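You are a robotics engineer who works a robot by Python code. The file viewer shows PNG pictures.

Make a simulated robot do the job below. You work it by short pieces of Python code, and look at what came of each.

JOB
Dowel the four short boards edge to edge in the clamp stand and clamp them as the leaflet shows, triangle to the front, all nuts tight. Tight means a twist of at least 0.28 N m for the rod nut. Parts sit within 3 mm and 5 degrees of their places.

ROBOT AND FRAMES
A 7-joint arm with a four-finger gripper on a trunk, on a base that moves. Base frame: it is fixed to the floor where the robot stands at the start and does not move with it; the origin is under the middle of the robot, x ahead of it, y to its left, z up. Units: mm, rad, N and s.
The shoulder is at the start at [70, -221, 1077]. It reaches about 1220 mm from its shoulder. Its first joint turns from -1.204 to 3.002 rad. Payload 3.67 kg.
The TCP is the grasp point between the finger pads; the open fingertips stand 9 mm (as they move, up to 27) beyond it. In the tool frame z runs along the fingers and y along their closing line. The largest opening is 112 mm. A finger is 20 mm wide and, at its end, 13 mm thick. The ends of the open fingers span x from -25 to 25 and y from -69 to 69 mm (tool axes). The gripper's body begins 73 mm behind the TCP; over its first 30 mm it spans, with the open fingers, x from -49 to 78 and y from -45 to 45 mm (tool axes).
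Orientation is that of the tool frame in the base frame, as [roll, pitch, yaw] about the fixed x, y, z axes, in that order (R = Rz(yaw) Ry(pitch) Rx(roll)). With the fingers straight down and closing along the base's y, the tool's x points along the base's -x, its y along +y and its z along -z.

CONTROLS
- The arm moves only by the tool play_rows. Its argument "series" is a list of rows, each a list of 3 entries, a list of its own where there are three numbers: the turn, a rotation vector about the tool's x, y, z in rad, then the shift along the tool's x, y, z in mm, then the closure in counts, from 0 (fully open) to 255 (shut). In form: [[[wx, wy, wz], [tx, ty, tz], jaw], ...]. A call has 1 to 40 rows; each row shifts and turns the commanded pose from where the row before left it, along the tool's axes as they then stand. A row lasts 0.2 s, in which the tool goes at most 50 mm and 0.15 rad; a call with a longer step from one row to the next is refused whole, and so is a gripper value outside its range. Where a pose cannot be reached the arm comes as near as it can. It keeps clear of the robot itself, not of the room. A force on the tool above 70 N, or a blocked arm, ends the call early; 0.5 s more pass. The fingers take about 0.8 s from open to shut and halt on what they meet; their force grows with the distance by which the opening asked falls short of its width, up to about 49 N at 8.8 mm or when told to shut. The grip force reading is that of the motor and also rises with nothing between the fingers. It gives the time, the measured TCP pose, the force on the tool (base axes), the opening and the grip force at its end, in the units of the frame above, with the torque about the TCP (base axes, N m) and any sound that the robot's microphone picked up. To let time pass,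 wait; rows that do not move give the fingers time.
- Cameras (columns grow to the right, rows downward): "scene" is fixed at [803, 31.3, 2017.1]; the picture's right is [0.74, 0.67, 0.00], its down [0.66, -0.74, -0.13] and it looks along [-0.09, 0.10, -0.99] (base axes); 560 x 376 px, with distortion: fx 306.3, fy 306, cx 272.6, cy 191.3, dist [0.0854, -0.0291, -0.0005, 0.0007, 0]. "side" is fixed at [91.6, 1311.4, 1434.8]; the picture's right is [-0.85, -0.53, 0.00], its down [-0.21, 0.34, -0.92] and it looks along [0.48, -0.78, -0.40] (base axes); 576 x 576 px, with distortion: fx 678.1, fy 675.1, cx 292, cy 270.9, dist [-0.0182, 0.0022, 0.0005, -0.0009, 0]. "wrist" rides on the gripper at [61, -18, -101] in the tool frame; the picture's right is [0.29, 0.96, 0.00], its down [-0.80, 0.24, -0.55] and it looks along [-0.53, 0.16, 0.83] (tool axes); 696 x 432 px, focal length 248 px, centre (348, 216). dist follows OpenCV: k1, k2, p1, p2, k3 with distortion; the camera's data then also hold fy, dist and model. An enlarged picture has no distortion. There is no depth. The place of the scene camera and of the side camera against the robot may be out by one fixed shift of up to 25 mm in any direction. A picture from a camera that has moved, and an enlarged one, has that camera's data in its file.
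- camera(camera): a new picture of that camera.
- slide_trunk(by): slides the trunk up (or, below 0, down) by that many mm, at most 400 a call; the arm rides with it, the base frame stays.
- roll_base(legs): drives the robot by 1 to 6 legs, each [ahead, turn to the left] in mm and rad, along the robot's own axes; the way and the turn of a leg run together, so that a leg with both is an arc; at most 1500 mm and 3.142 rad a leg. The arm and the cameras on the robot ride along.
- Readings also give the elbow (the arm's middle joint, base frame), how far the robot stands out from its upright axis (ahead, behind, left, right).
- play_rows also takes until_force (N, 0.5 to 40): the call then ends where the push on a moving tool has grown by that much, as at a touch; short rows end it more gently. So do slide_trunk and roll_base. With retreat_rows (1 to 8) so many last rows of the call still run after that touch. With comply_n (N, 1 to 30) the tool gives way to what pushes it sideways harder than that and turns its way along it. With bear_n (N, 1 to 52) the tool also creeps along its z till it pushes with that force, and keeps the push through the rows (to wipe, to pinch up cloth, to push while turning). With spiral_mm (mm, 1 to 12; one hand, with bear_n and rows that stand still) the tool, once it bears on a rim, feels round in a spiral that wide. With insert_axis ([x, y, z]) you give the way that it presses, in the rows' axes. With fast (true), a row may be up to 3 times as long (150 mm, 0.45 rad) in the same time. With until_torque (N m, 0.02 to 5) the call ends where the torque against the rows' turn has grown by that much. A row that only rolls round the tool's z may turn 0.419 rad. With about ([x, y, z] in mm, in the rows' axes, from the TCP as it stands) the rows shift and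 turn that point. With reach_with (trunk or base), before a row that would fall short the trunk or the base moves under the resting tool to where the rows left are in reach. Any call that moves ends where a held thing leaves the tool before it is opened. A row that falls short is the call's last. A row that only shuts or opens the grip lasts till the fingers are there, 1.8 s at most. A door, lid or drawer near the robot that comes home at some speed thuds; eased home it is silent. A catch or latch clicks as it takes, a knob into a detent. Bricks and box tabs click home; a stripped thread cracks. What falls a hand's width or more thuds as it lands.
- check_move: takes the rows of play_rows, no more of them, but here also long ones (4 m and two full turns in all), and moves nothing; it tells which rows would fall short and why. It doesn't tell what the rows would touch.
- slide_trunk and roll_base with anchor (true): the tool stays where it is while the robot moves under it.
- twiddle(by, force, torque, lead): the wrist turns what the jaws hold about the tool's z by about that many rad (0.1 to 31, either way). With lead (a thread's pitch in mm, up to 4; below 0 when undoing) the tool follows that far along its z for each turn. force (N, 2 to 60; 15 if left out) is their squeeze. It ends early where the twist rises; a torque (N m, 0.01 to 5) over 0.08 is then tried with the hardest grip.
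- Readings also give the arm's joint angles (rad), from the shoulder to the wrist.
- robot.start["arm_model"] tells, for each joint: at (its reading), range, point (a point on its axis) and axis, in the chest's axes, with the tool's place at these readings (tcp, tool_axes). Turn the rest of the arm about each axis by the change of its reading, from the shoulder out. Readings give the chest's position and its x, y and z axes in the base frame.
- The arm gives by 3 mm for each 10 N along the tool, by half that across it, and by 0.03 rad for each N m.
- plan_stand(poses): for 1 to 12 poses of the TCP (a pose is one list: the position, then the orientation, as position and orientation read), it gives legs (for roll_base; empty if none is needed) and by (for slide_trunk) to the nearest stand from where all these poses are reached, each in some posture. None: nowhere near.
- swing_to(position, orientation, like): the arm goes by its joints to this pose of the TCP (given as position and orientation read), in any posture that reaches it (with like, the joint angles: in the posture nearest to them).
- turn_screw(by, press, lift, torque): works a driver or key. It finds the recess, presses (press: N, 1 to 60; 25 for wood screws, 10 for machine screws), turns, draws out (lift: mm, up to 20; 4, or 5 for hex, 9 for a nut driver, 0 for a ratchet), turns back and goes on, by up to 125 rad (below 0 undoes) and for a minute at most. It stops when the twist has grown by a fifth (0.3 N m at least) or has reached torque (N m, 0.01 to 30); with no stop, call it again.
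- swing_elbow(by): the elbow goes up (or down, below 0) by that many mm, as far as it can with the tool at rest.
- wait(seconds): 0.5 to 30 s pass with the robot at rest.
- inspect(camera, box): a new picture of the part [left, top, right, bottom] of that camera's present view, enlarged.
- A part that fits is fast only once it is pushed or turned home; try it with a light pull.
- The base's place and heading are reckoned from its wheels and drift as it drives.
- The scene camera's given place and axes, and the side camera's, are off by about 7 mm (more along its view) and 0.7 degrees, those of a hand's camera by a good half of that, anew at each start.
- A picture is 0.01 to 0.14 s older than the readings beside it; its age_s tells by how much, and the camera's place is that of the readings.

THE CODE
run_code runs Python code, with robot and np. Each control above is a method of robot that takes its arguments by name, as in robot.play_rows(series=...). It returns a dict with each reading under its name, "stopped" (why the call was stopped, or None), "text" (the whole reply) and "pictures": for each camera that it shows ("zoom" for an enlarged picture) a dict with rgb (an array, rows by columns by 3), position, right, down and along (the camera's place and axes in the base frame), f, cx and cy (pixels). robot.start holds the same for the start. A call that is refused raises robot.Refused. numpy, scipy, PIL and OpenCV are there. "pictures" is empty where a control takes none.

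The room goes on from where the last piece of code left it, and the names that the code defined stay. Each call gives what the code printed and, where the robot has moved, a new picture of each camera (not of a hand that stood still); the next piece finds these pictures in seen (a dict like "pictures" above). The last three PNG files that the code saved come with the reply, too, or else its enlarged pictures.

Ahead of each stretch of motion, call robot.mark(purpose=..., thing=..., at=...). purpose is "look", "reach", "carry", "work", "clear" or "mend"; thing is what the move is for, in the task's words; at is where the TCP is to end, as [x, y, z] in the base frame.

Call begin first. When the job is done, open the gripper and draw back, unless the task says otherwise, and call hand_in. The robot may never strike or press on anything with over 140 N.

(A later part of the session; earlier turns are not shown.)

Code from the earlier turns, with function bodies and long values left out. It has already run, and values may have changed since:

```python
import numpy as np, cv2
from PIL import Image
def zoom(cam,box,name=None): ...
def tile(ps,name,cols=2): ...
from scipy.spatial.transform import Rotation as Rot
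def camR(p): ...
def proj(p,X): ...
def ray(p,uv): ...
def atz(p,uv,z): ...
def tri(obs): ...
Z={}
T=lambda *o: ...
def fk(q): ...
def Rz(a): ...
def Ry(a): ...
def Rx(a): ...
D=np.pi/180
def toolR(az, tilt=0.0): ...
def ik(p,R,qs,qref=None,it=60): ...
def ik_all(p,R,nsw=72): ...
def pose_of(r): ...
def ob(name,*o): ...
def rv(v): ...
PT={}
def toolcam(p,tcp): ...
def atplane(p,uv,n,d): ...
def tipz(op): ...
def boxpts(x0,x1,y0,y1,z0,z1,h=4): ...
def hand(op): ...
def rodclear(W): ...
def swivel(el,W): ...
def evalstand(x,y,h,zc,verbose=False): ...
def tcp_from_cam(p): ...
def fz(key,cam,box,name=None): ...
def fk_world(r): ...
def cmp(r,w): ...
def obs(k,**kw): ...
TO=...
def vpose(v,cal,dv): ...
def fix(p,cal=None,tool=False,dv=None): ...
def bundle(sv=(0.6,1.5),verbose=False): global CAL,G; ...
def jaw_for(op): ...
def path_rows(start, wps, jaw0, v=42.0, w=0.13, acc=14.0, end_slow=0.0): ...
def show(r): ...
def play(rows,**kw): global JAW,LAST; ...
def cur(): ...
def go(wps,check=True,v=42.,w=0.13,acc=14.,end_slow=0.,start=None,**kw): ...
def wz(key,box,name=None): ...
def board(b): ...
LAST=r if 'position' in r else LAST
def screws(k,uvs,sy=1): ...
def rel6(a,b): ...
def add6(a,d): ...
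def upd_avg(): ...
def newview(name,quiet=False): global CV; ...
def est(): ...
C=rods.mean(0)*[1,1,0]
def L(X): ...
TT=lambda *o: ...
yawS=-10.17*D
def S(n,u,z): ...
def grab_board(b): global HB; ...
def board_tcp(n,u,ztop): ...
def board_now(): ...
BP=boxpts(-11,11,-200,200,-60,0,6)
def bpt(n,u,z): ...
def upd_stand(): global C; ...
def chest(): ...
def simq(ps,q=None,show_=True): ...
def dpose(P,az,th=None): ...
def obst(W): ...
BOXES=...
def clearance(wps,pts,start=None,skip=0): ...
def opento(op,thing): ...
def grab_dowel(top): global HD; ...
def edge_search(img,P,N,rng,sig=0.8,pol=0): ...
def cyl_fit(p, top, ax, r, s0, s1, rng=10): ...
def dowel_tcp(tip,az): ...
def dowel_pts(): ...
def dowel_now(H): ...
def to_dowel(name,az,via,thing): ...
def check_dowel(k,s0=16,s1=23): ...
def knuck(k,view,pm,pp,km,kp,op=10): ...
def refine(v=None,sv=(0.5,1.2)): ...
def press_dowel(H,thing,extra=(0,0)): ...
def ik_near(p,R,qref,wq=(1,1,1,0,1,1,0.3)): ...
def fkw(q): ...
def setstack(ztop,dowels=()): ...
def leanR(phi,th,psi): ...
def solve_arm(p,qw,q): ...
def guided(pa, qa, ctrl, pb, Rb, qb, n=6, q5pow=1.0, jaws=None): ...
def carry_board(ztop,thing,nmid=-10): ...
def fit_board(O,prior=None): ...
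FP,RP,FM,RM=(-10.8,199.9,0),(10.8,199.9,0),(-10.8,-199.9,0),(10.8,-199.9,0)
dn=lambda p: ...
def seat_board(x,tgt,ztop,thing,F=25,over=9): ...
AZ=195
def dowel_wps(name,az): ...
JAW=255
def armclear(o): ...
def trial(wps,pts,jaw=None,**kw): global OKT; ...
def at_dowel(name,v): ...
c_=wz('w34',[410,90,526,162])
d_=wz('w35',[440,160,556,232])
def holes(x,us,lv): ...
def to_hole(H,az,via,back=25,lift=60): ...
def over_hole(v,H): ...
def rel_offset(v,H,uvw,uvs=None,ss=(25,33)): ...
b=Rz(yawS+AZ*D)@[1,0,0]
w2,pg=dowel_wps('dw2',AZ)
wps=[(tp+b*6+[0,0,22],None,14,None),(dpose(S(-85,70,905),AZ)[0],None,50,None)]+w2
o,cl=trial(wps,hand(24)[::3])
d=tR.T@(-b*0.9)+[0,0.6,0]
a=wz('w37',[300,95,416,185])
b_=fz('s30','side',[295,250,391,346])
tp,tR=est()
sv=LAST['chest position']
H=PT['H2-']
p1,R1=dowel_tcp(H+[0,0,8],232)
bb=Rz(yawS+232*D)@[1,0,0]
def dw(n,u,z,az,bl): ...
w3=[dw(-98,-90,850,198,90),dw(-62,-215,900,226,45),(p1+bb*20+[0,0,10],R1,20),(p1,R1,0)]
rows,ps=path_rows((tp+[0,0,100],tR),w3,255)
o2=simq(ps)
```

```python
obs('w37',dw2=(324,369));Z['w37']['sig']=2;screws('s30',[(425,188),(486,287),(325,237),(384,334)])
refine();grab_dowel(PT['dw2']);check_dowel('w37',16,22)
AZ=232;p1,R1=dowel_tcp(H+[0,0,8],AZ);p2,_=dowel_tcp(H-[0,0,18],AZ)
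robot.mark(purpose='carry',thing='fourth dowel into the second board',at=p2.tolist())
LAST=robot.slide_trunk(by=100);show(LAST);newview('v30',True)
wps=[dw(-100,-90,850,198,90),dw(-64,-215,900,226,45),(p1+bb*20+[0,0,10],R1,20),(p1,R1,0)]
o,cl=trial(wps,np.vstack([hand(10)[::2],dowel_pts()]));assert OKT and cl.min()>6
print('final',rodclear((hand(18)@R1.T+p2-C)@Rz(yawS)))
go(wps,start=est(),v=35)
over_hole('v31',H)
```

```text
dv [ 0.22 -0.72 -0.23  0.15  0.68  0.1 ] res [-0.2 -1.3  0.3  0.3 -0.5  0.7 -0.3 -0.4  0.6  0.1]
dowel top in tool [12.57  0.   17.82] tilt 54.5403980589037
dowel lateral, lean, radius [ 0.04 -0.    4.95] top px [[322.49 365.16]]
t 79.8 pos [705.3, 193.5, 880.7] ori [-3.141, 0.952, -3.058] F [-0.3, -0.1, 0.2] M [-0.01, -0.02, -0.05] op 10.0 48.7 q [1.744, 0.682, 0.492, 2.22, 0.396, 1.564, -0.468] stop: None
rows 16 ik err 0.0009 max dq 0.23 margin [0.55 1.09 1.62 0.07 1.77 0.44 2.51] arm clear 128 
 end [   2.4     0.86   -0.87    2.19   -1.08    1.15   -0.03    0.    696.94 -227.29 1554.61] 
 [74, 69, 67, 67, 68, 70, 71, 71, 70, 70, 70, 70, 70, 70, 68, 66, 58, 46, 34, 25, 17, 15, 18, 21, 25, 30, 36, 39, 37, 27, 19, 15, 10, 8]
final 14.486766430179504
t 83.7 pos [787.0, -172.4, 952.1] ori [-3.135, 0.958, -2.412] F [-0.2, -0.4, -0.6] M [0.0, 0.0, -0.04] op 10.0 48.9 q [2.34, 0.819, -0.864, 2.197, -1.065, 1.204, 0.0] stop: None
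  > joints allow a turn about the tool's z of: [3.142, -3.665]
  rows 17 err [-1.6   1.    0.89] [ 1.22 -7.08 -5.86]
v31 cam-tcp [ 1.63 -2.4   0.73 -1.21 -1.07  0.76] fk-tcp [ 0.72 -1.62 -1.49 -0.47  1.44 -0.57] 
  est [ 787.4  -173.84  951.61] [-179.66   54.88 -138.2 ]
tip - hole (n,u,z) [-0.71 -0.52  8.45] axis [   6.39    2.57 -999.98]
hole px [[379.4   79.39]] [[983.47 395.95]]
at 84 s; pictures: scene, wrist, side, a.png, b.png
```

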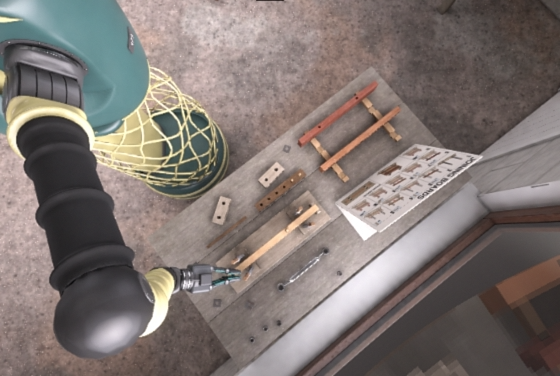

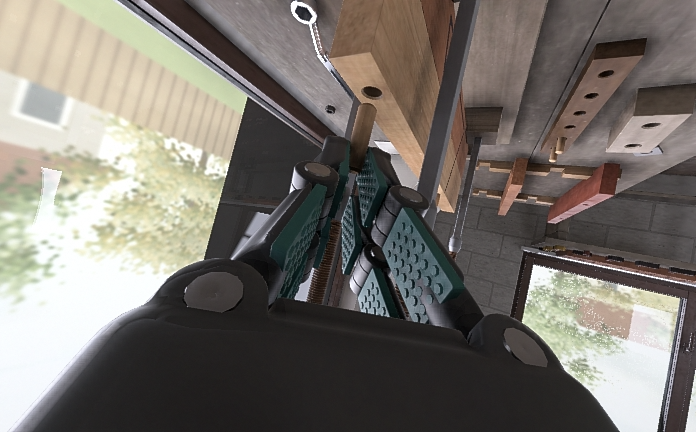

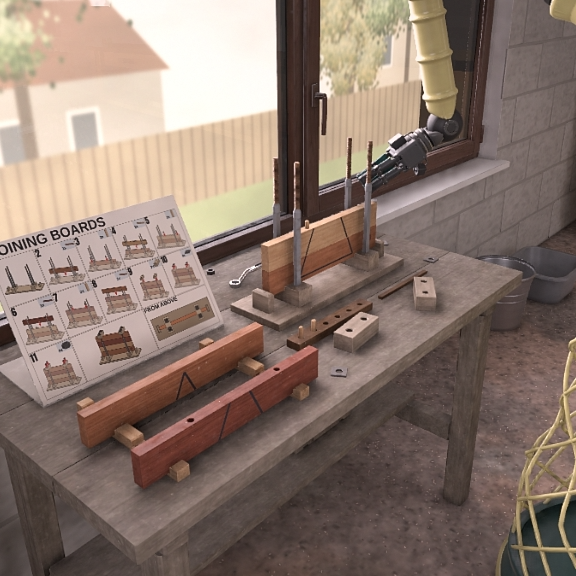

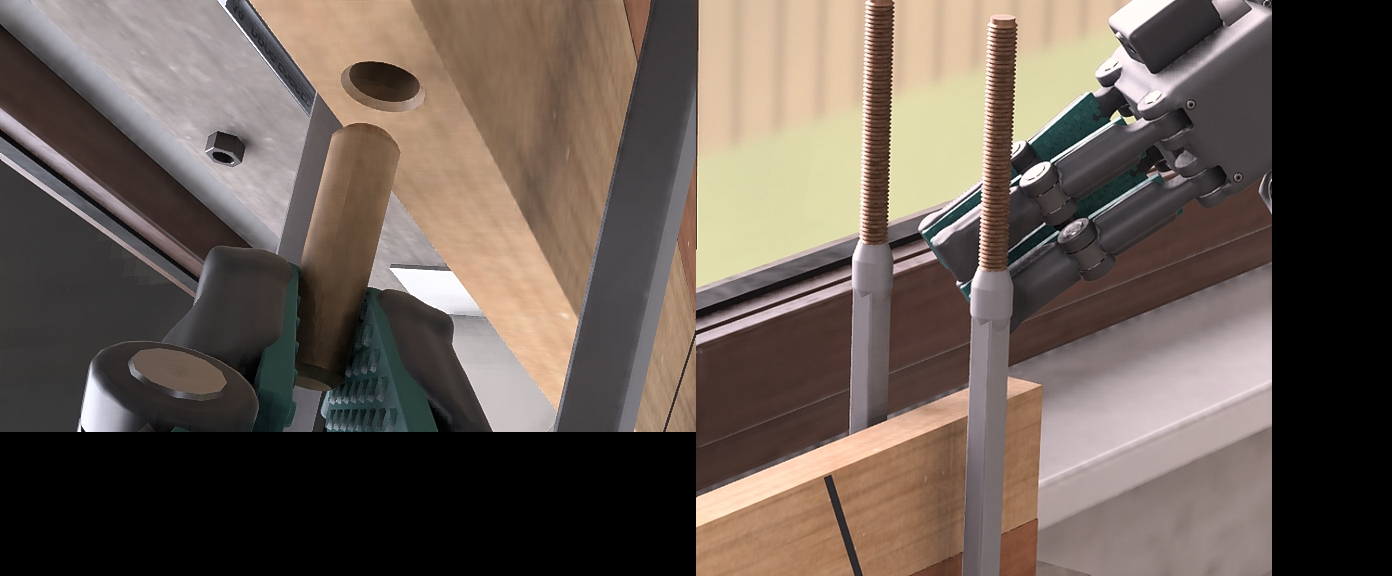

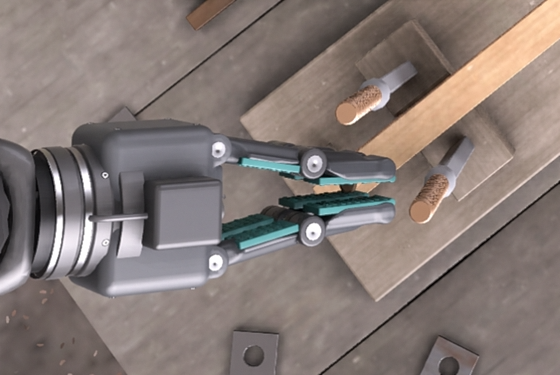

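```python
obs('v31z',H2M=(383.5,87),nu0=(223,156));Z['v31z']['sig']=1.5;knuck('v31c','v31',(216,262),(218,150),(312,232),(314,163))
TO.append(('v31s',(495,104),lambda g:(-g[0],g[1],g[3]),0.7));TO.append(('v31s',(542,177),lambda g:(g[0],g[1],g[3]),0.7))
refine();de=rel_offset('v31',H,(383.5,87))
press_dowel(H,'fourth dowel: press it into the second board',-de)
newview('v32');dowel_now(H)
a=wz('w38',[305,95,421,185],'a.png')
```

```text
dv [ 0.04 -1.39  0.25  0.36  1.09  0.78] res [ 0.6  0.7  0.6 -1.9 -0.6  1.2  0.8 -1.6  1.2 -0.4  0.2  0.3  0.5  0.9  0.9  0.7]
tip - hole (n,u,z) [-0.5  -1.87  8.69] axis [   5.25    2.73 -999.98]
v31z lateral 0.56 radius 4.95 fit 0.05 lean -0.005
offset [-0.46 -1.89]
tip - hole (n,u,z) [-0.5  -1.87  8.69] axis [   5.25    2.73 -999.98]
t 86.1 pos [788.8, -171.6, 924.8] ori [-3.126, 0.957, -2.404] F [0.8, -0.7, 3.0] M [-0.03, 0.01, 0.02] op 10.0 48.9 q [2.295, 0.866, -0.808, 2.166, -1.044, 1.196, -0.04] stop: stopped in row 9: the force on the tool changed by as much as was asked; the commanded pose now lies on the row's line, as far along as the tool got
  > joints allow a turn about the tool's z of: [3.316, -3.665]
  > stopped in row 9: the force on the tool changed by as much as was asked; the commanded pose now lies on the row's line, as far along as the tool got
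  rows 9 err [0.58 1.85 6.63] [-5.07 -4.16 -0.56]
v32 cam-tcp [ 0.7   0.07  0.3  -0.02 -0.48 -0.41] fk-tcp [-0.05 -0.12 -1.93  0.29 -0.19 -0.39] 
  est [ 788.38 -171.99  924.93] [-179.08   54.84 -137.71]
tip - hole (n,u,z) [  0.17   1.25 -18.23] axis [  10.59   -1.52 -999.94]
at 86 s; pictures: scene, wrist, side, a.png
```

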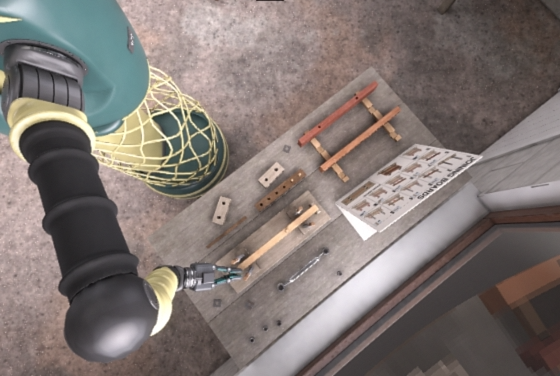

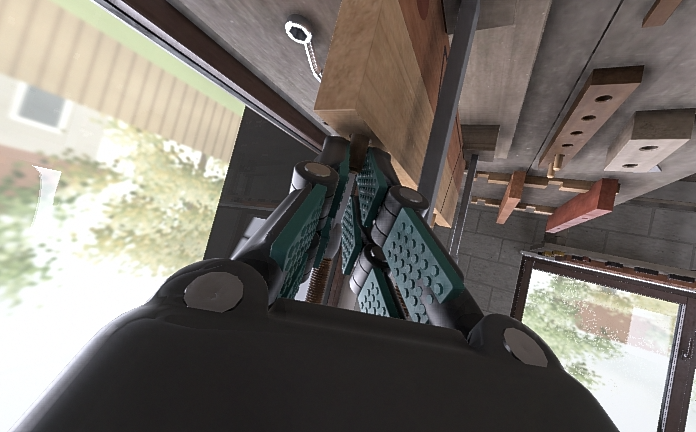

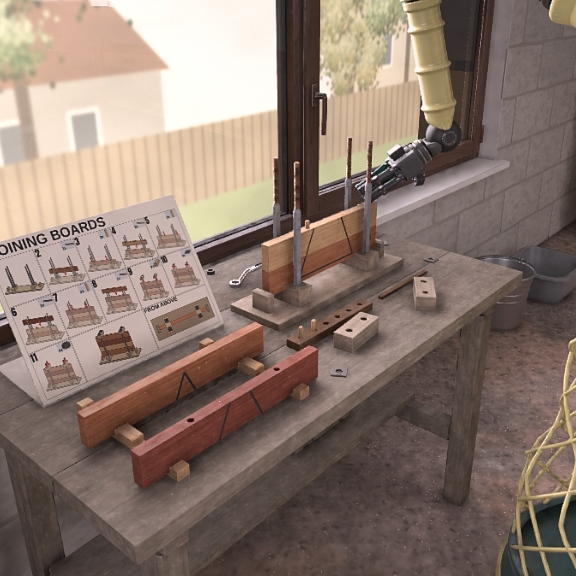

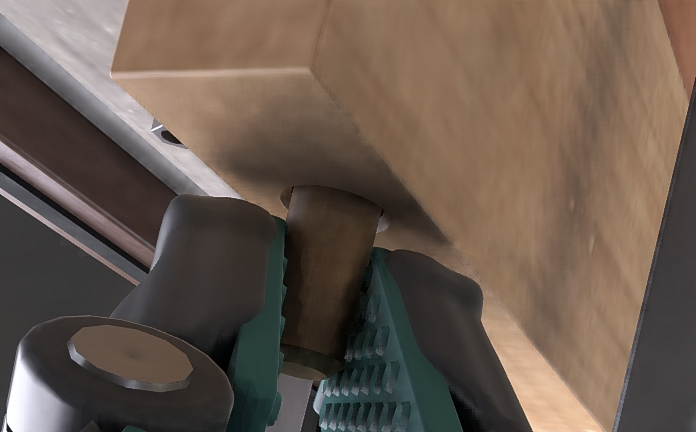

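```python
opento(19,'fourth dowel')
newview('v33',True);tp,tR=est();b=Rz(yawS+AZ*D)@[1,0,0]
c,yw=board('r');Rb=toolR(yw-np.pi/2);ph=np.array([c[0],c[1],783+80.]);pg=np.array([c[0],c[1],783.])
pa=tp+b*45+Rz(yawS)@[-22,0,0]+[0,0,22];qa=simq([(pa,tR)],show_=False)[-1,:7];qb=ik_near(ph,Rb,np.array([1.8,.05,.3,1.2,-.4,-.7,-.2]));print(qa,qb)
setstack(887,(60,))
wps=[(tp+b*10+[0,0,20],None,12,None),(pa,None,25,None)]+guided(pa,qa,S(-220,-130,900),ph,Rb,qb,q5pow=1.5,jaws=(jaw_for(19),jaw_for(46)))+[(pg,Rb,0,jaw_for(40))]
o,cl=trial(wps,hand(20)[::3])
rows,ps=path_rows(est(),wps,JAW);print(robot.check_move(series=rows)['text'])
```

```text
t 86.6 pos [789.2, -173.2, 925.5] ori [3.139, 0.957, -2.42] F [-0.12, 0.29, 1.01] M [0.04, 0.02, -0.01] op 18.3 0.2 q [2.295, 0.867, -0.808, 2.162, -1.052, 1.194, -0.028] stop: None
  > joints allow a turn about the tool's z of: [3.316, -3.665]
[ 2.32  0.86 -0.93  2.26 -1.11  1.3  -0.07] [ 1.88 -0.05  0.28  1.34 -0.46 -0.61 -0.1 ]
rows 26 ik err 0.0007 max dq 0.13 margin [0.64 0.44 1.65 0.11 1.77 0.74 2.77] arm clear 103 
 end [   1.71    0.03    0.42    1.24   -0.76   -0.64    0.06    0.    616.16  264.56 1375.08] 
 [10, 15, 15, 22, 30, 33, 33, 33, 32, 31, 31, 33, 38, 46, 55, 63, 68, 75, 85, 91, 96, 100, 107, 115, 118, 119, 122, 122, 118, 112, 111, 108, 105, 104, 103, 102, 101, 100, 99, 98, 88, 79, 71, 66, 63, 62, 61, 60, 59, 58, 57, 56, 55, 54, 53, 51, 47, 40, 31, 19, 5, 0, 0, 0]
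every row is in reach
at 87 s; pictures: scene, wrist, side
```

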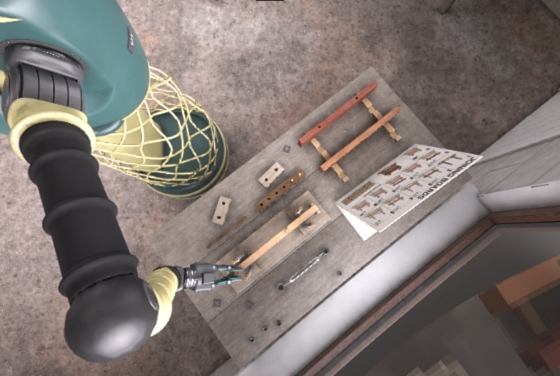

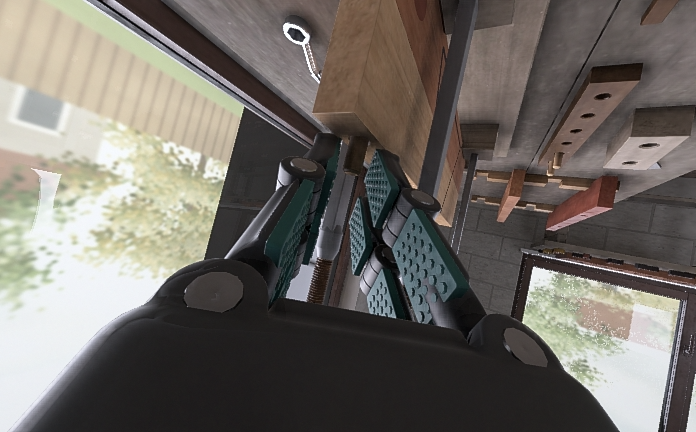

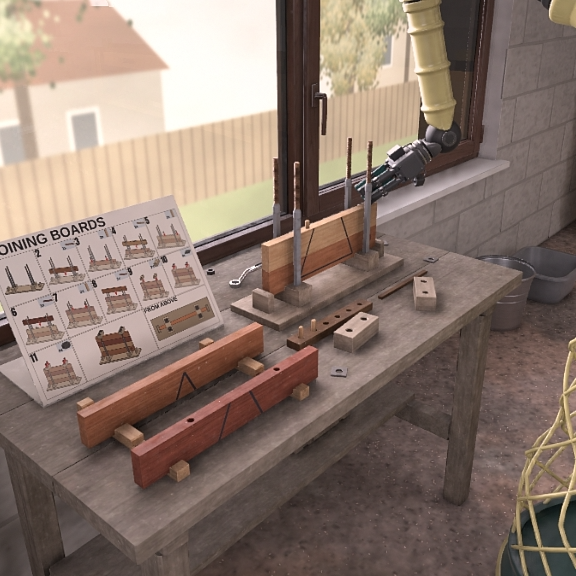

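```python
BOXES.pop('rack',None)
for bn in 'ra':
    cc=L(board(bn)[0]);BOXES[bn]=(cc-[11,200,60],cc+[11,200,0])
BOXES['bearers']=(np.array([-275,385,720]),np.array([0,680,740]))
cl=clearance(wps,hand(42)[::3],est());print(cl[-12:]);assert cl[-12:].min()>6
robot.mark(purpose='reach',thing='third board (red)',at=pg.tolist())
go(wps,start=est())
newview('v34');tp,tR=est();print(tR.T@(c-tp),Rot.from_matrix(tR@Rb.T).as_rotvec()*1000)
a=fz('s31','side',[255,185,351,281]);b_=fz('s32','side',[310,160,406,256]);tile([a,b_],'a.png')
a=fz('c21','scene',[250,190,343,252]);b_=fz('c22','scene',[195,240,288,302]);tile([a,b_],'b.png')
```

```text
[56. 55. 54. 52. 48. 41. 32. 21. 11. 10. 10. 10.]
t 92.3 pos [671.8, 565.7, 780.7] ori [-3.138, -0.003, -1.749] F [-0.6, 0.2, 0.3] M [0.07, -0.01, 0.02] op 40.8 0.1 q [1.716, 0.017, 0.401, 1.239, -0.74, -0.623, 0.059] stop: None
  > joints allow a turn about the tool's z of: [3.665, -3.316]
  rows 26 err [-5.16 -0.12 -2.3 ] [-3.59 -3.    1.34]
v34 cam-tcp [-1.19 -1.33 -0.1   0.55 -0.94  1.34] fk-tcp [-1.26  0.05 -1.82  1.68 -1.31 -1.98] 
  est [672.36 566.43 781.34] [-179.75   -0.13 -100.2 ]
[-0.2  -4.65 -5.42] [-2.99 -3.87  1.56]
at 92 s; pictures: scene, wrist, side, a.png, b.png
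```

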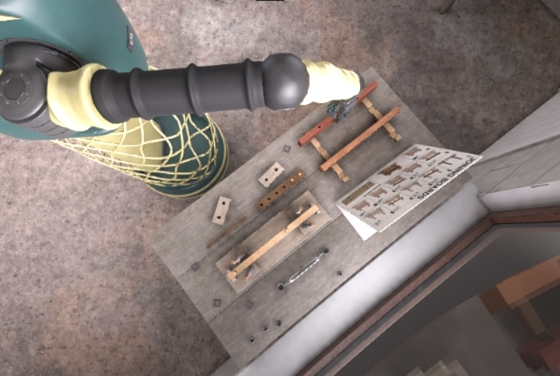

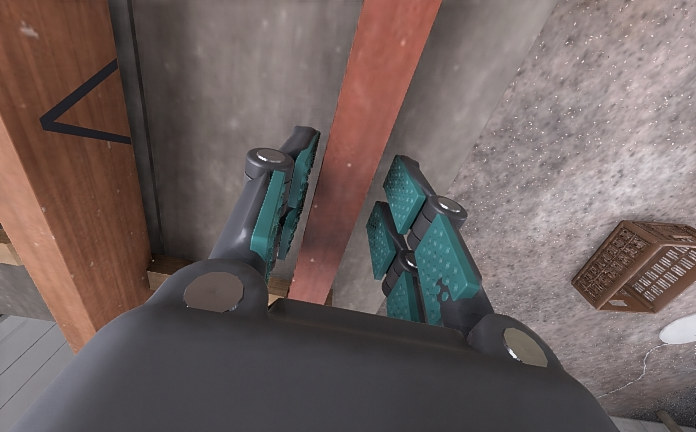

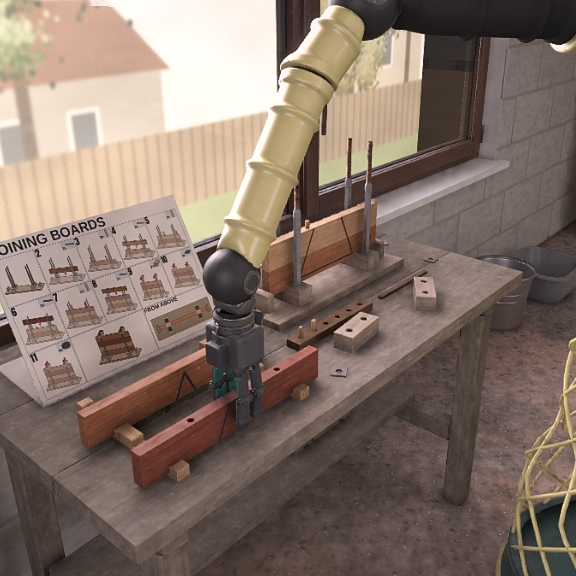

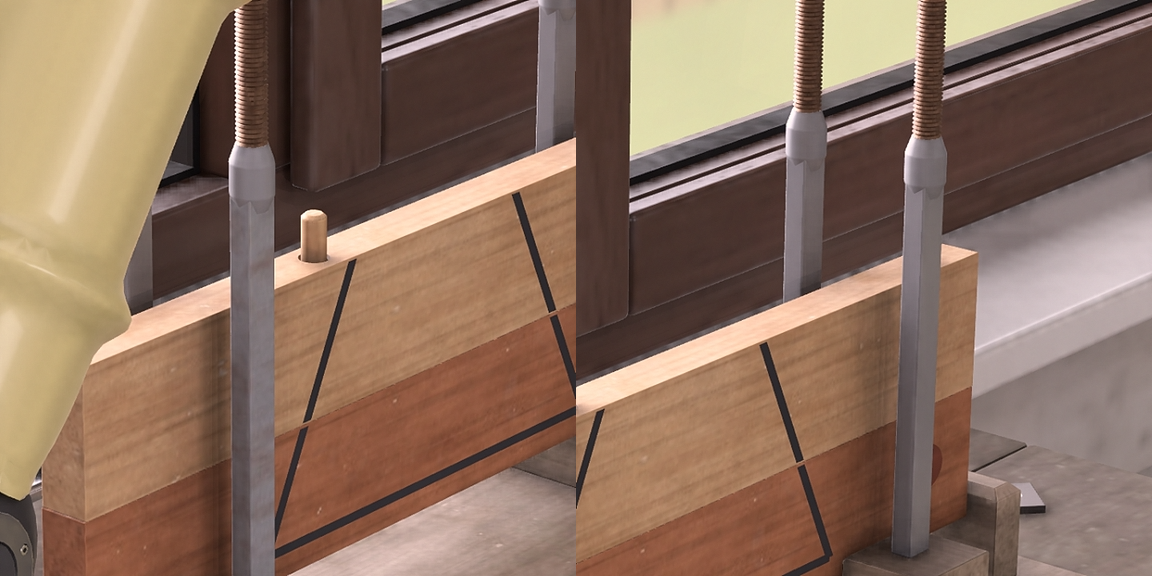

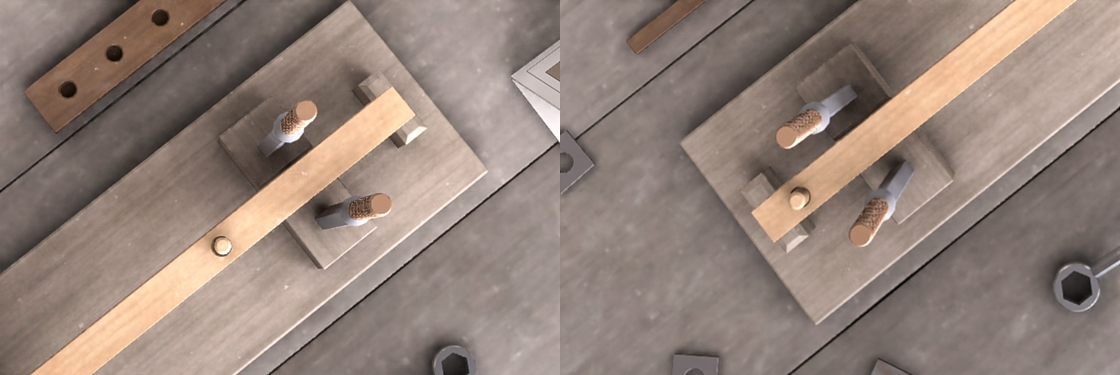

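```python
print('dowel tops',TT(('s31',(313,213)),('c21',(222.5,244.5))),L(atz(fix(Z['c22']),(797-560,199.5),905)))
CMDR=rv(np.array([-2.5,-2.0,4.5])/1000)@Rb;CMDN=3.
_play0=play
def play(rows,**kw):
    global CMDR,CMDN
    r=_play0(rows,**kw)
    import re;n=len(rows);m=re.search(r'row (\d+)',r['stopped'] or '')
    if m: n=int(m.group(1))
    for w_,_,_ in rows[:n]: CMDR=CMDR@rv(w_)
    e=Rot.from_matrix(cur()[1]@CMDR.T).as_rotvec();print('  meas-cmd mrad',e*1000)
    if np.linalg.norm(e)>0.03: CMDR=cur()[1];CMDN=1.
    elif len(rows)>8 and not r['stopped']: CMDN=min(CMDN+1,6);CMDR=rv(e/CMDN)@CMDR
    return r
def goL(wps,**kw): return go(wps,start=(est()[0],CMDR),**kw)
play([[[0,0,0],[0,-4.5,-1.2],jaw_for(32)],[[0,0,0],[0,0,0],255]])
newview('v35')
b_=fz('s33','side',[185,315,281,411],'a.png')
```

```text
dowel tops [ -0.77  60.37 905.24] [  -0.41 -171.96  905.  ]
t 92.9 pos [678.0, 564.6, 782.4] ori [-3.138, -0.003, -1.749] F [-1.3, -0.3, 0.0] M [0.28, -0.09, 0.0] op 22.0 48.5 q [1.714, 0.024, 0.401, 1.236, -0.738, -0.627, 0.052] stop: None
  > joints allow a turn about the tool's z of: [3.665, -3.316]
  meas-cmd mrad [-1.09 -1.01 -3.16]
v35 cam-tcp [-0.82 -0.82  0.97 -0.52 -1.07  0.31] fk-tcp [1.02 1.47 0.53 0.35 1.67 0.81] 
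  est [677.77 564.57 781.9 ] [-179.8    -0.18 -100.23]
at 93 s; pictures: scene, wrist, side, a.png
```

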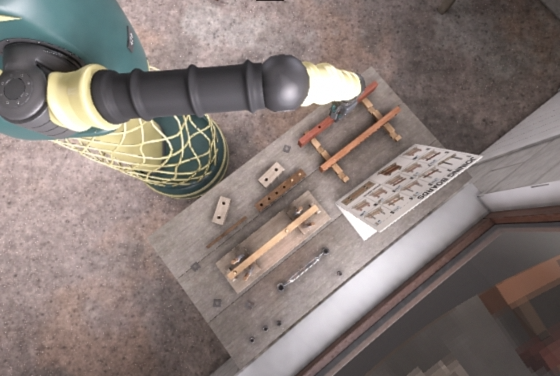

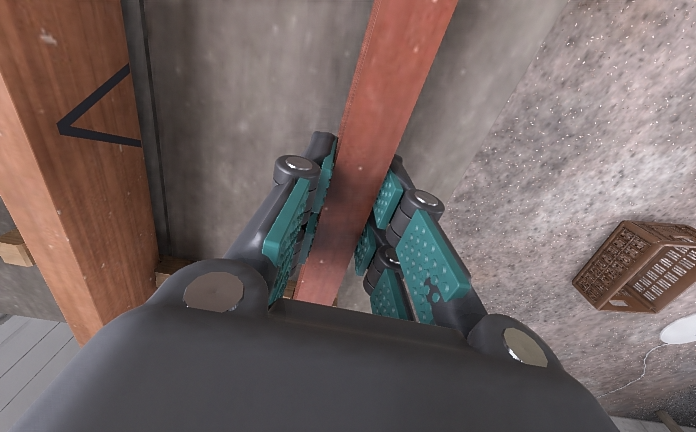

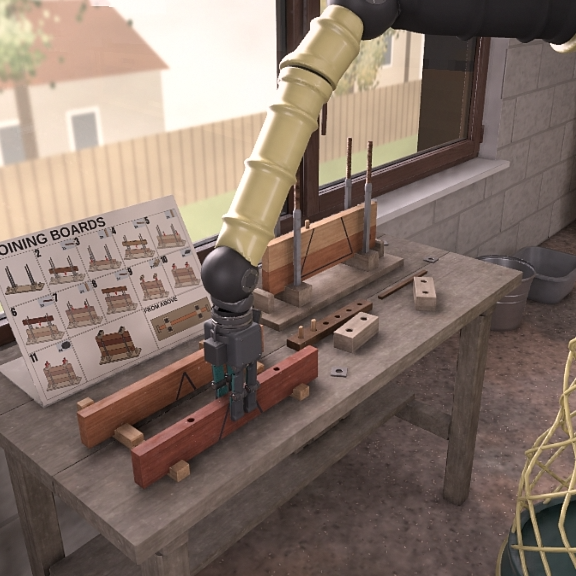

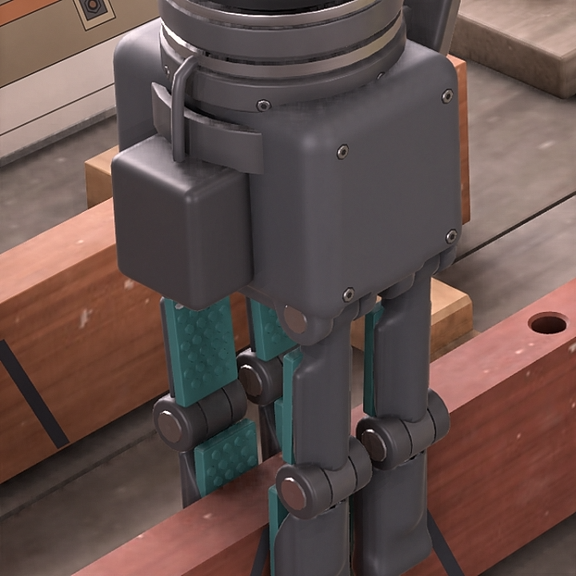

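```python
screws('s33',[(343,152),(448,96),(349,295),(452,236)]);refine();grab_board('r')
BOXES.pop('r');setstack(887,(60,-172))
p1,R1=board_tcp(-0.3,0.3,973)
wps=[(est()[0]+[0,0,90],None,60),(board_tcp(-70,380,1150)[0],R1,110),(board_tcp(0,0,1150)[0],R1,55),(p1,R1,0)]
o,cl=trial(wps,np.vstack([BP@HB[1].T+HB[0],hand(22)[::5]]));assert OKT and cl[2:].min()>6
robot.mark(purpose='carry',thing='third board (red) onto the dowels',at=(p1-[0,0,26]).tolist())
goL(wps)
newview('v36');board_now()
a=fz('s34','side',[235,185,331,281]);b_=fz('s35','side',[300,155,396,251]);tile([a,b_],'a.png')
a=fz('c23','scene',[265,180,358,242]);b_=fz('c24','scene',[190,240,283,302]);tile([a,b_],'b.png')
```

```text
dv [-0.6  -0.08 -0.35 -0.1  -0.32  0.07] res [ 0.1 -0.1 -0.2  0.3 -0.1 -0.8 -0.2  0.2]
board in tool [-1.25  0.   -5.23] [   3.25    0.   -999.99]
rows 27 ik err 0.001 max dq 0.09 margin [0.1  0.43 2.15 0.49 1.67 1.12 2.63] arm clear 123 
 end [   2.53    0.88   -0.19    1.98   -1.19   -0.58   -0.25    0.    677.92 -234.77 1583.32] 
 [0, 11, 25, 40, 55, 69, 83, 96, 109, 116, 119, 122, 128, 134, 141, 149, 158, 161, 154, 144, 138, 128, 119, 109, 99, 88, 76, 64, 52, 42, 34, 30, 31, 32, 32, 32, 32, 32, 32, 32, 32, 32, 32, 32, 32, 32, 32, 32, 32, 32, 32, 32, 29, 23, 15, 13, 13, 13, 13, 13, 13, 10, 10, 10, 10, 8]
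t 99.1 pos [825.2, -0.4, 968.3] ori [3.136, -0.006, -1.75] F [-0.6, 0.6, -3.1] M [0.04, -0.01, 0.01] op 22.0 48.8 q [2.548, 0.899, -0.185, 1.986, -1.206, -0.616, -0.246] stop: None
  > joints allow a turn about the tool's z of: [5.236, -2.793]
  meas-cmd mrad [-1.72  6.   -1.74]
  rows 27 err [ 1.3  -0.    0.52] [-1.72  5.99 -1.73]
v36 cam-tcp [-1.05 -0.31 -2.29  0.66 -0.93 -0.64] fk-tcp [ 0.41  0.72 -0.69  1.35  0.45 -1.09] 
  est [825.11  -0.16 969.29] [ 179.72   -0.33 -100.23]
board at (n,u,ztop) [  0.87   0.76 974.51] rot mrad (about n,u,z) [-2.59  4.93 -1.15]
at 99 s; pictures: scene, wrist, side, a.png, b.png
```

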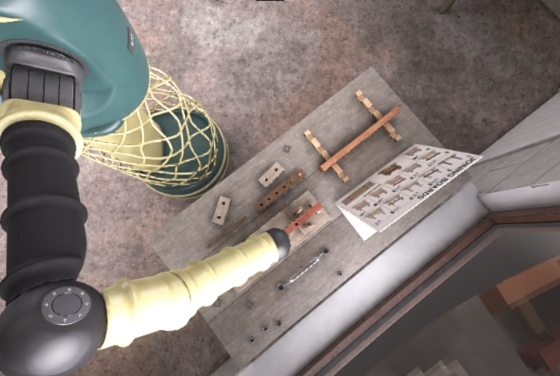

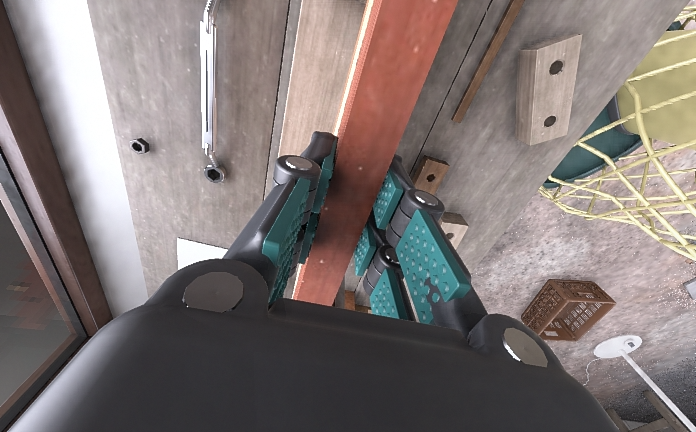

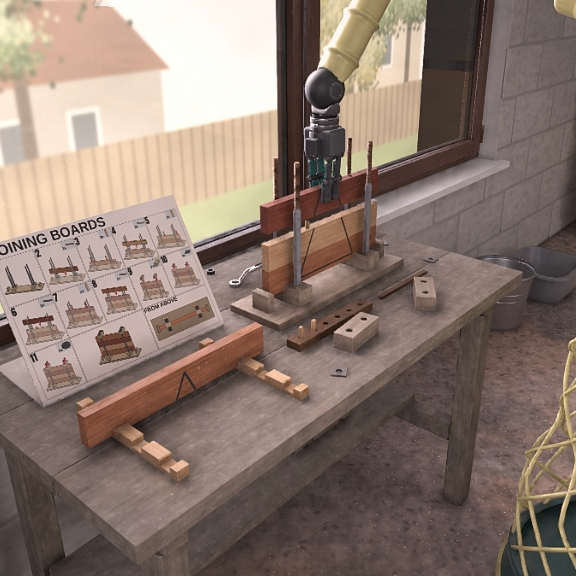

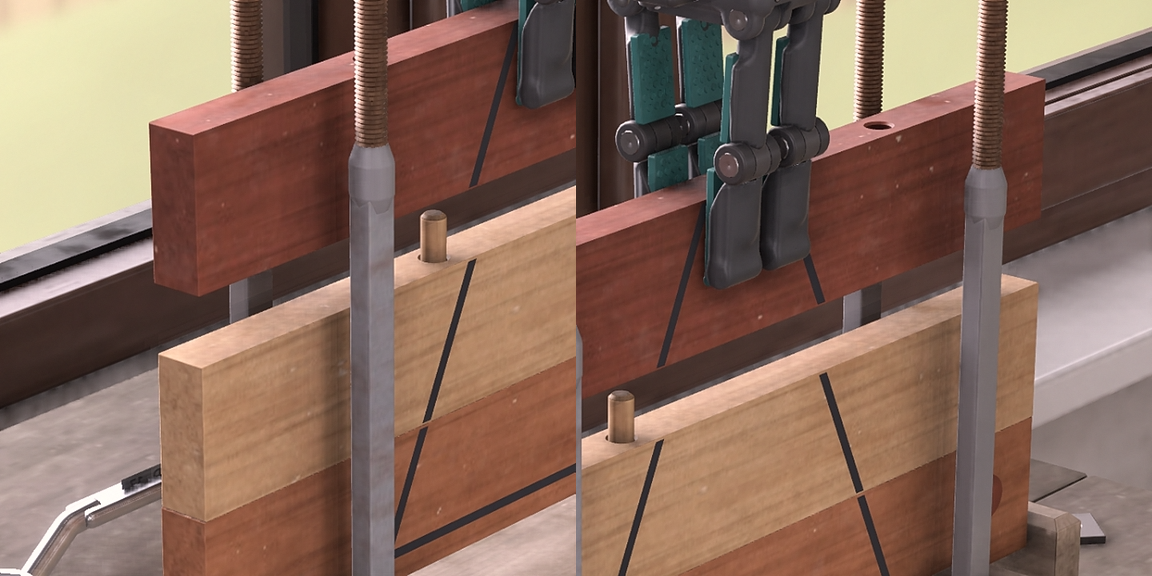

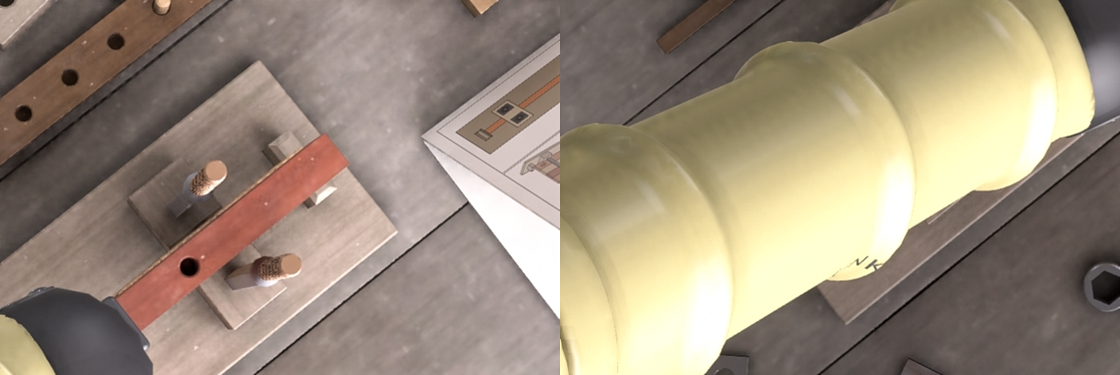

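```python
x1=fit_board([('s34',(202,367),FP),('s34',(158,352),RP),('s35',(461,282),FM),('c21',(393,87),FP),('c21',(415,116),RP),('c22',(191,211),FM),('c22',(214,241),RM)])
x2=fit_board([('s34',(193,136),FP),('s34',(149,122),RP),('s34',(197,295),dn(FP)),('s34',(153,284),dn(RP)),('s35',(469,78),FM),('s35',(465,216),dn(FM)),('s35',(302,125),(0,-100,0)),
('c23',(325,134),FP),('c23',(349,165),RP),('c23',(189,267),(0,95.2,0))],board_now())
assert abs(x2[0])<3 and abs(x2[1])<3
seat_board(x2,(-0.4,0.3,0.3),947,'third board (red): press it onto the dowels')
newview('v37');board_now()
a=fz('s36','side',[235,185,331,281]);b_=fz('s37','side',[300,155,396,251]);tile([a,b_],'a.png')
```

```text
fit (n,u,z) [ -0.19  -0.38 887.18] rot [ 0.76 -0.13 -0.65] rms 0.78
board at (n,u,ztop) [  0.87   0.76 974.51] rot mrad (about n,u,z) [-2.59  4.93 -1.15]
fit (n,u,z) [  0.98  -0.22 974.42] rot [-5.15  3.91 -2.2 ] rms 0.99
t 101.8 pos [822.1, 1.8, 942.5] ori [-3.137, -0.002, -1.747] F [0.3, -1.0, 2.6] M [-0.43, 0.14, -0.1] op 22.0 48.5 q [2.471, 0.89, -0.166, 1.976, -1.25, -0.557, -0.202] stop: stopped in row 9: the force on the tool changed by as much as was asked; the commanded pose now lies on the row's line, as far along as the tool got
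  > joints allow a turn about the tool's z of: [5.236, -2.793]
  > stopped in row 9: the force on the tool changed by as much as was asked; the commanded pose now lies on the row's line, as far along as the tool got
  meas-cmd mrad [-3.53 -1.48 -0.78]
  rows 9 err [-1.77  1.18  9.63] [-2.28 -5.29 -0.05]
v37 cam-tcp [ 0.47 -2.13  1.16  1.18  0.4   0.88] fk-tcp [ 0.57 -0.32  0.5   1.1   1.33 -0.86] 
  est [822.85   1.31 941.95] [-179.69   -0.15 -100.1 ]
board at (n,u,ztop) [ -1.67   1.79 947.17] rot mrad (about n,u,z) [ 0.67 -5.35  1.3 ]
at 102 s; pictures: scene, wrist, side, a.png
```

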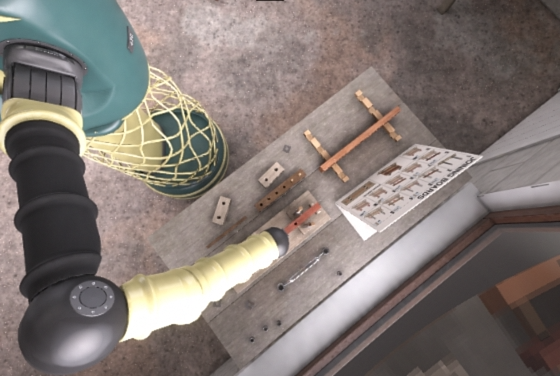

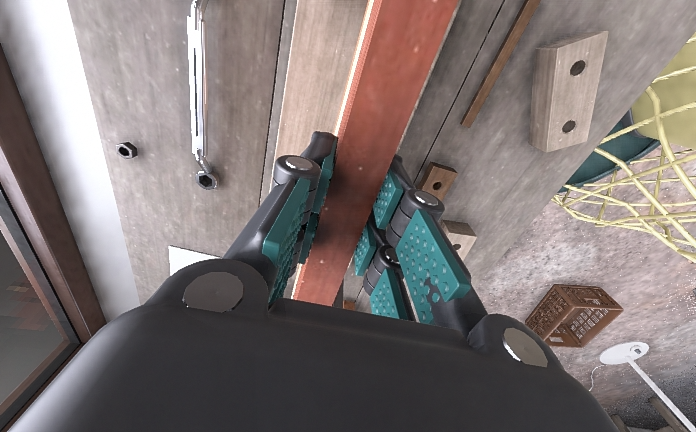

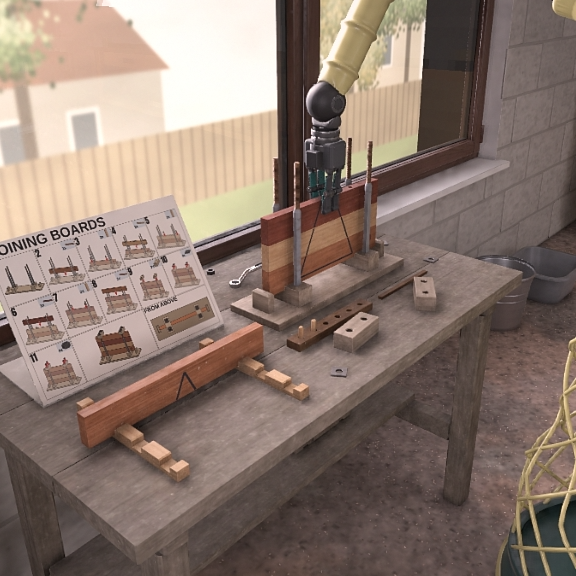

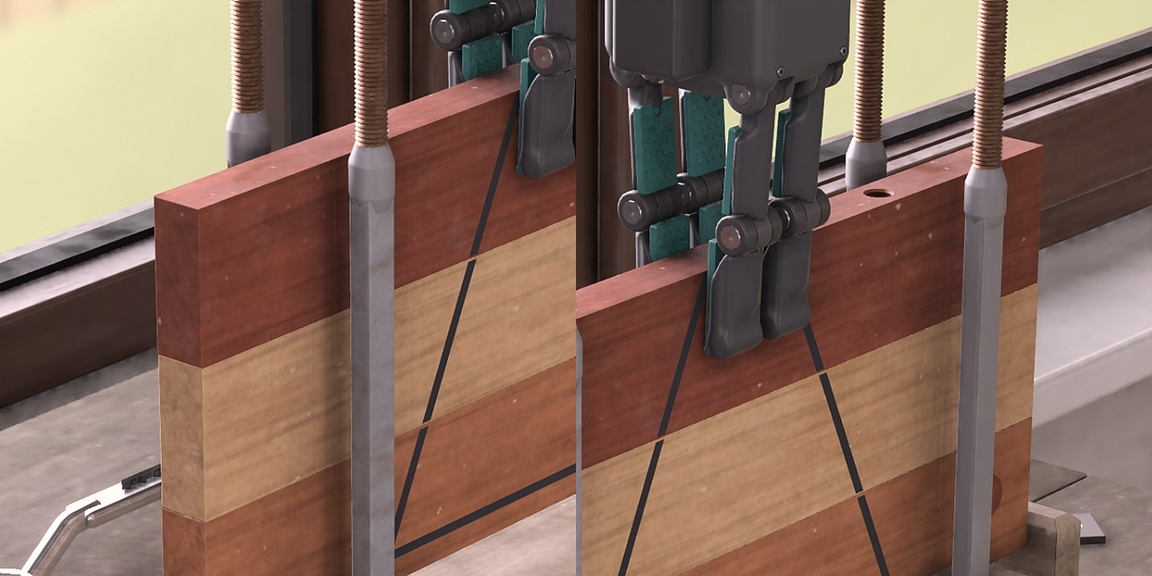

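```python
opento(42,'third board (red)')
newview('v38',True);tp,tR=est();setstack(947);AZ=200
w2,pg=dowel_wps('dw1',AZ)
wps=[(tp+[0,0,55],None,28,None),(S(-95,40,975),leanR(215,14,250),70,None)]+w2
o,cl=trial(wps,hand(42)[::3]);assert OKT and cl.min()>6
robot.mark(purpose='reach',thing='fifth dowel',at=pg.tolist())
goL(wps,v=38)
a,ydow=at_dowel('dw1','v39')
b_=fz('s38','side',[235,185,331,281]);c_=fz('s39','side',[300,155,396,251]);d_=fz('c25','scene',[265,180,358,242]);e_=fz('c26','scene',[190,240,283,302]);Image.fromarray(a['rgb']).save('a.png');tile([b_,c_],'b.png');tile([d_,e_],'c.png')
```

```text
t 103.2 pos [821.8, 4.1, 942.2] ori [-3.138, -0.002, -1.747] F [0.16, -0.37, -0.34] M [0.01, 0.01, 0.02] op 41.7 0.0 q [2.473, 0.892, -0.166, 1.976, -1.248, -0.557, -0.204] stop: None
  > joints allow a turn about the tool's z of: [5.236, -2.793]
  meas-cmd mrad [-3.35 -0.49 -0.79]
rows 17 ik err 0.0374 max dq 0.66 margin [0.37 1.01 1.97 0.22 0.   0.5  0.34] arm clear 101 
 end [   1.55    0.61    0.54    2.02   -2.86   -1.5     2.67    0.    751.21    7.33 1292.31] 
 [8, 8, 10, 18, 19, 17, 15, 15, 17, 20, 24, 29, 34, 38, 41, 45, 47, 44, 40, 38, 36, 35, 35, 35, 36, 38, 41, 44, 48, 52, 57, 54, 52, 51, 49, 46, 32, 19, 14]
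Traceback (most recent call last):
  File "code72", line 6, in <module>
    o,cl=trial(wps,hand(42)[::3]);assert OKT and cl.min()>6
                                         ^^^^^^^^^^^^^^^^^^
AssertionError
at 103 s; pictures: scene, wrist, side
```

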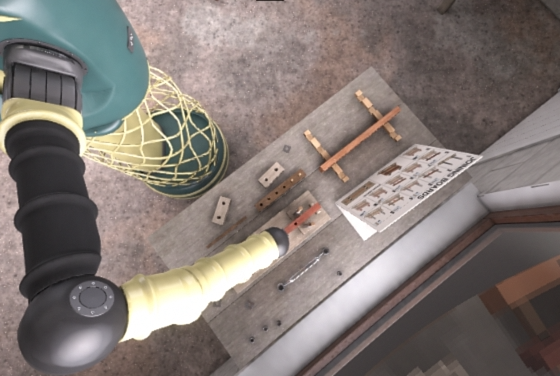

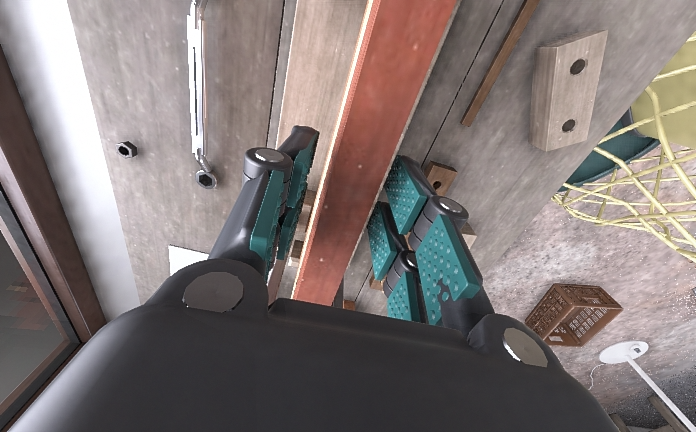

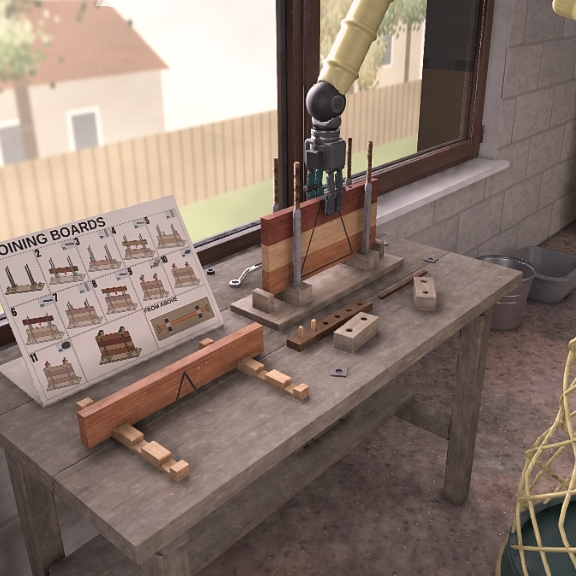

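```python
pa=tp+Rz(yawS)@[-25,0,0]+[0,0,55];qa=simq([(pa,tR)],show_=False)[-1,:7]
ph,Rh=w2[0][0],w2[0][1]
for qref in ([1.6,.7,.3,2.05,0.1,1.45,-.3],[1.6,.9,.3,2.05,0.1,1.45,-.3]):
  qb=ik_near(ph,Rh,np.array(qref));print(qb)
  for pw in(1.0,2.0):
    wps=[(tp+[0,0,50],None,22,None)]+guided(pa,qa,S(-150,40,1000),ph,Rh,qb,q5pow=pw,jaws=(jaw_for(42),jaw_for(26)))+[w2[1]]
    o,cl=trial(wps,hand(36)[::3]);rows,ps=path_rows((tp,CMDR),wps,JAW);print(robot.check_move(series=rows)['text'])
```

```text
[ 1.62  0.6   0.5   2.08  0.32  1.5  -0.46]
rows 20 ik err 0.0007 max dq 0.27 margin [0.27 0.55 2.16 0.19 1.55 0.71 2.7 ] arm clear 83 
 end [   1.71    0.15    0.12    2.02    0.49    1.3     0.02    0.    661.02  212.3  1372.8 ] 
 [5, 5, 8, 16, 17, 16, 15, 17, 22, 27, 30, 33, 35, 37, 39, 41, 43, 45, 47, 49, 52, 54, 56, 58, 57, 56, 56, 55, 54, 54, 55, 55, 56, 57, 59, 61, 64, 67, 65, 61, 57, 53, 46, 33, 19, 14]
every row is in reach
rows 21 ik err 0.0007 max dq 0.24 margin [0.27 0.25 2.18 0.18 1.62 0.87 2.52] arm clear 93 
 end [   1.72   -0.14   -0.09    2.02    0.56    1.14    0.3     0.    561.07  314.77 1375.58] 
 [5, 5, 8, 17, 17, 16, 15, 14, 14, 16, 18, 20, 22, 24, 26, 29, 31, 33, 35, 37, 39, 41, 44, 46, 49, 52, 56, 59, 62, 64, 63, 62, 61, 61, 60, 60, 60, 61, 63, 65, 68, 64, 59, 54, 46, 33, 19, 14]
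every row is in reach
[ 1.6   0.63  0.54  2.08  0.3   1.51 -0.5 ]
rows 20 ik err 0.0006 max dq 0.26 margin [0.27 0.58 2.15 0.18 1.55 0.69 2.71] arm clear 81 
 end [   1.71    0.18    0.15    2.02    0.48    1.31   -0.02    0.    670.81  198.82 1370.14] 
 [5, 5, 8, 17, 16, 15, 15, 17, 22, 27, 31, 33, 35, 38, 40, 42, 44, 46, 48, 50, 52, 54, 56, 57, 57, 56, 55, 55, 54, 54, 54, 55, 56, 57, 59, 61, 63, 66, 65, 61, 57, 53, 46, 33, 19, 14]
every row is in reach
rows 21 ik err 0.0008 max dq 0.24 margin [0.27 0.28 2.17 0.18 1.62 0.85 2.54] arm clear 91 
 end [   1.72   -0.12   -0.06    2.02    0.56    1.15    0.28    0.    571.83  306.04 1376.87] 
 [5, 5, 8, 17, 17, 16, 15, 14, 14, 16, 19, 21, 23, 25, 27, 29, 31, 33, 35, 37, 39, 42, 44, 47, 50, 53, 56, 59, 62, 63, 62, 61, 61, 60, 60, 60, 60, 61, 63, 65, 68, 64, 59, 54, 46, 33, 19, 14]
every row is in reach
at 103 s; pictures: scene, wrist, side
```

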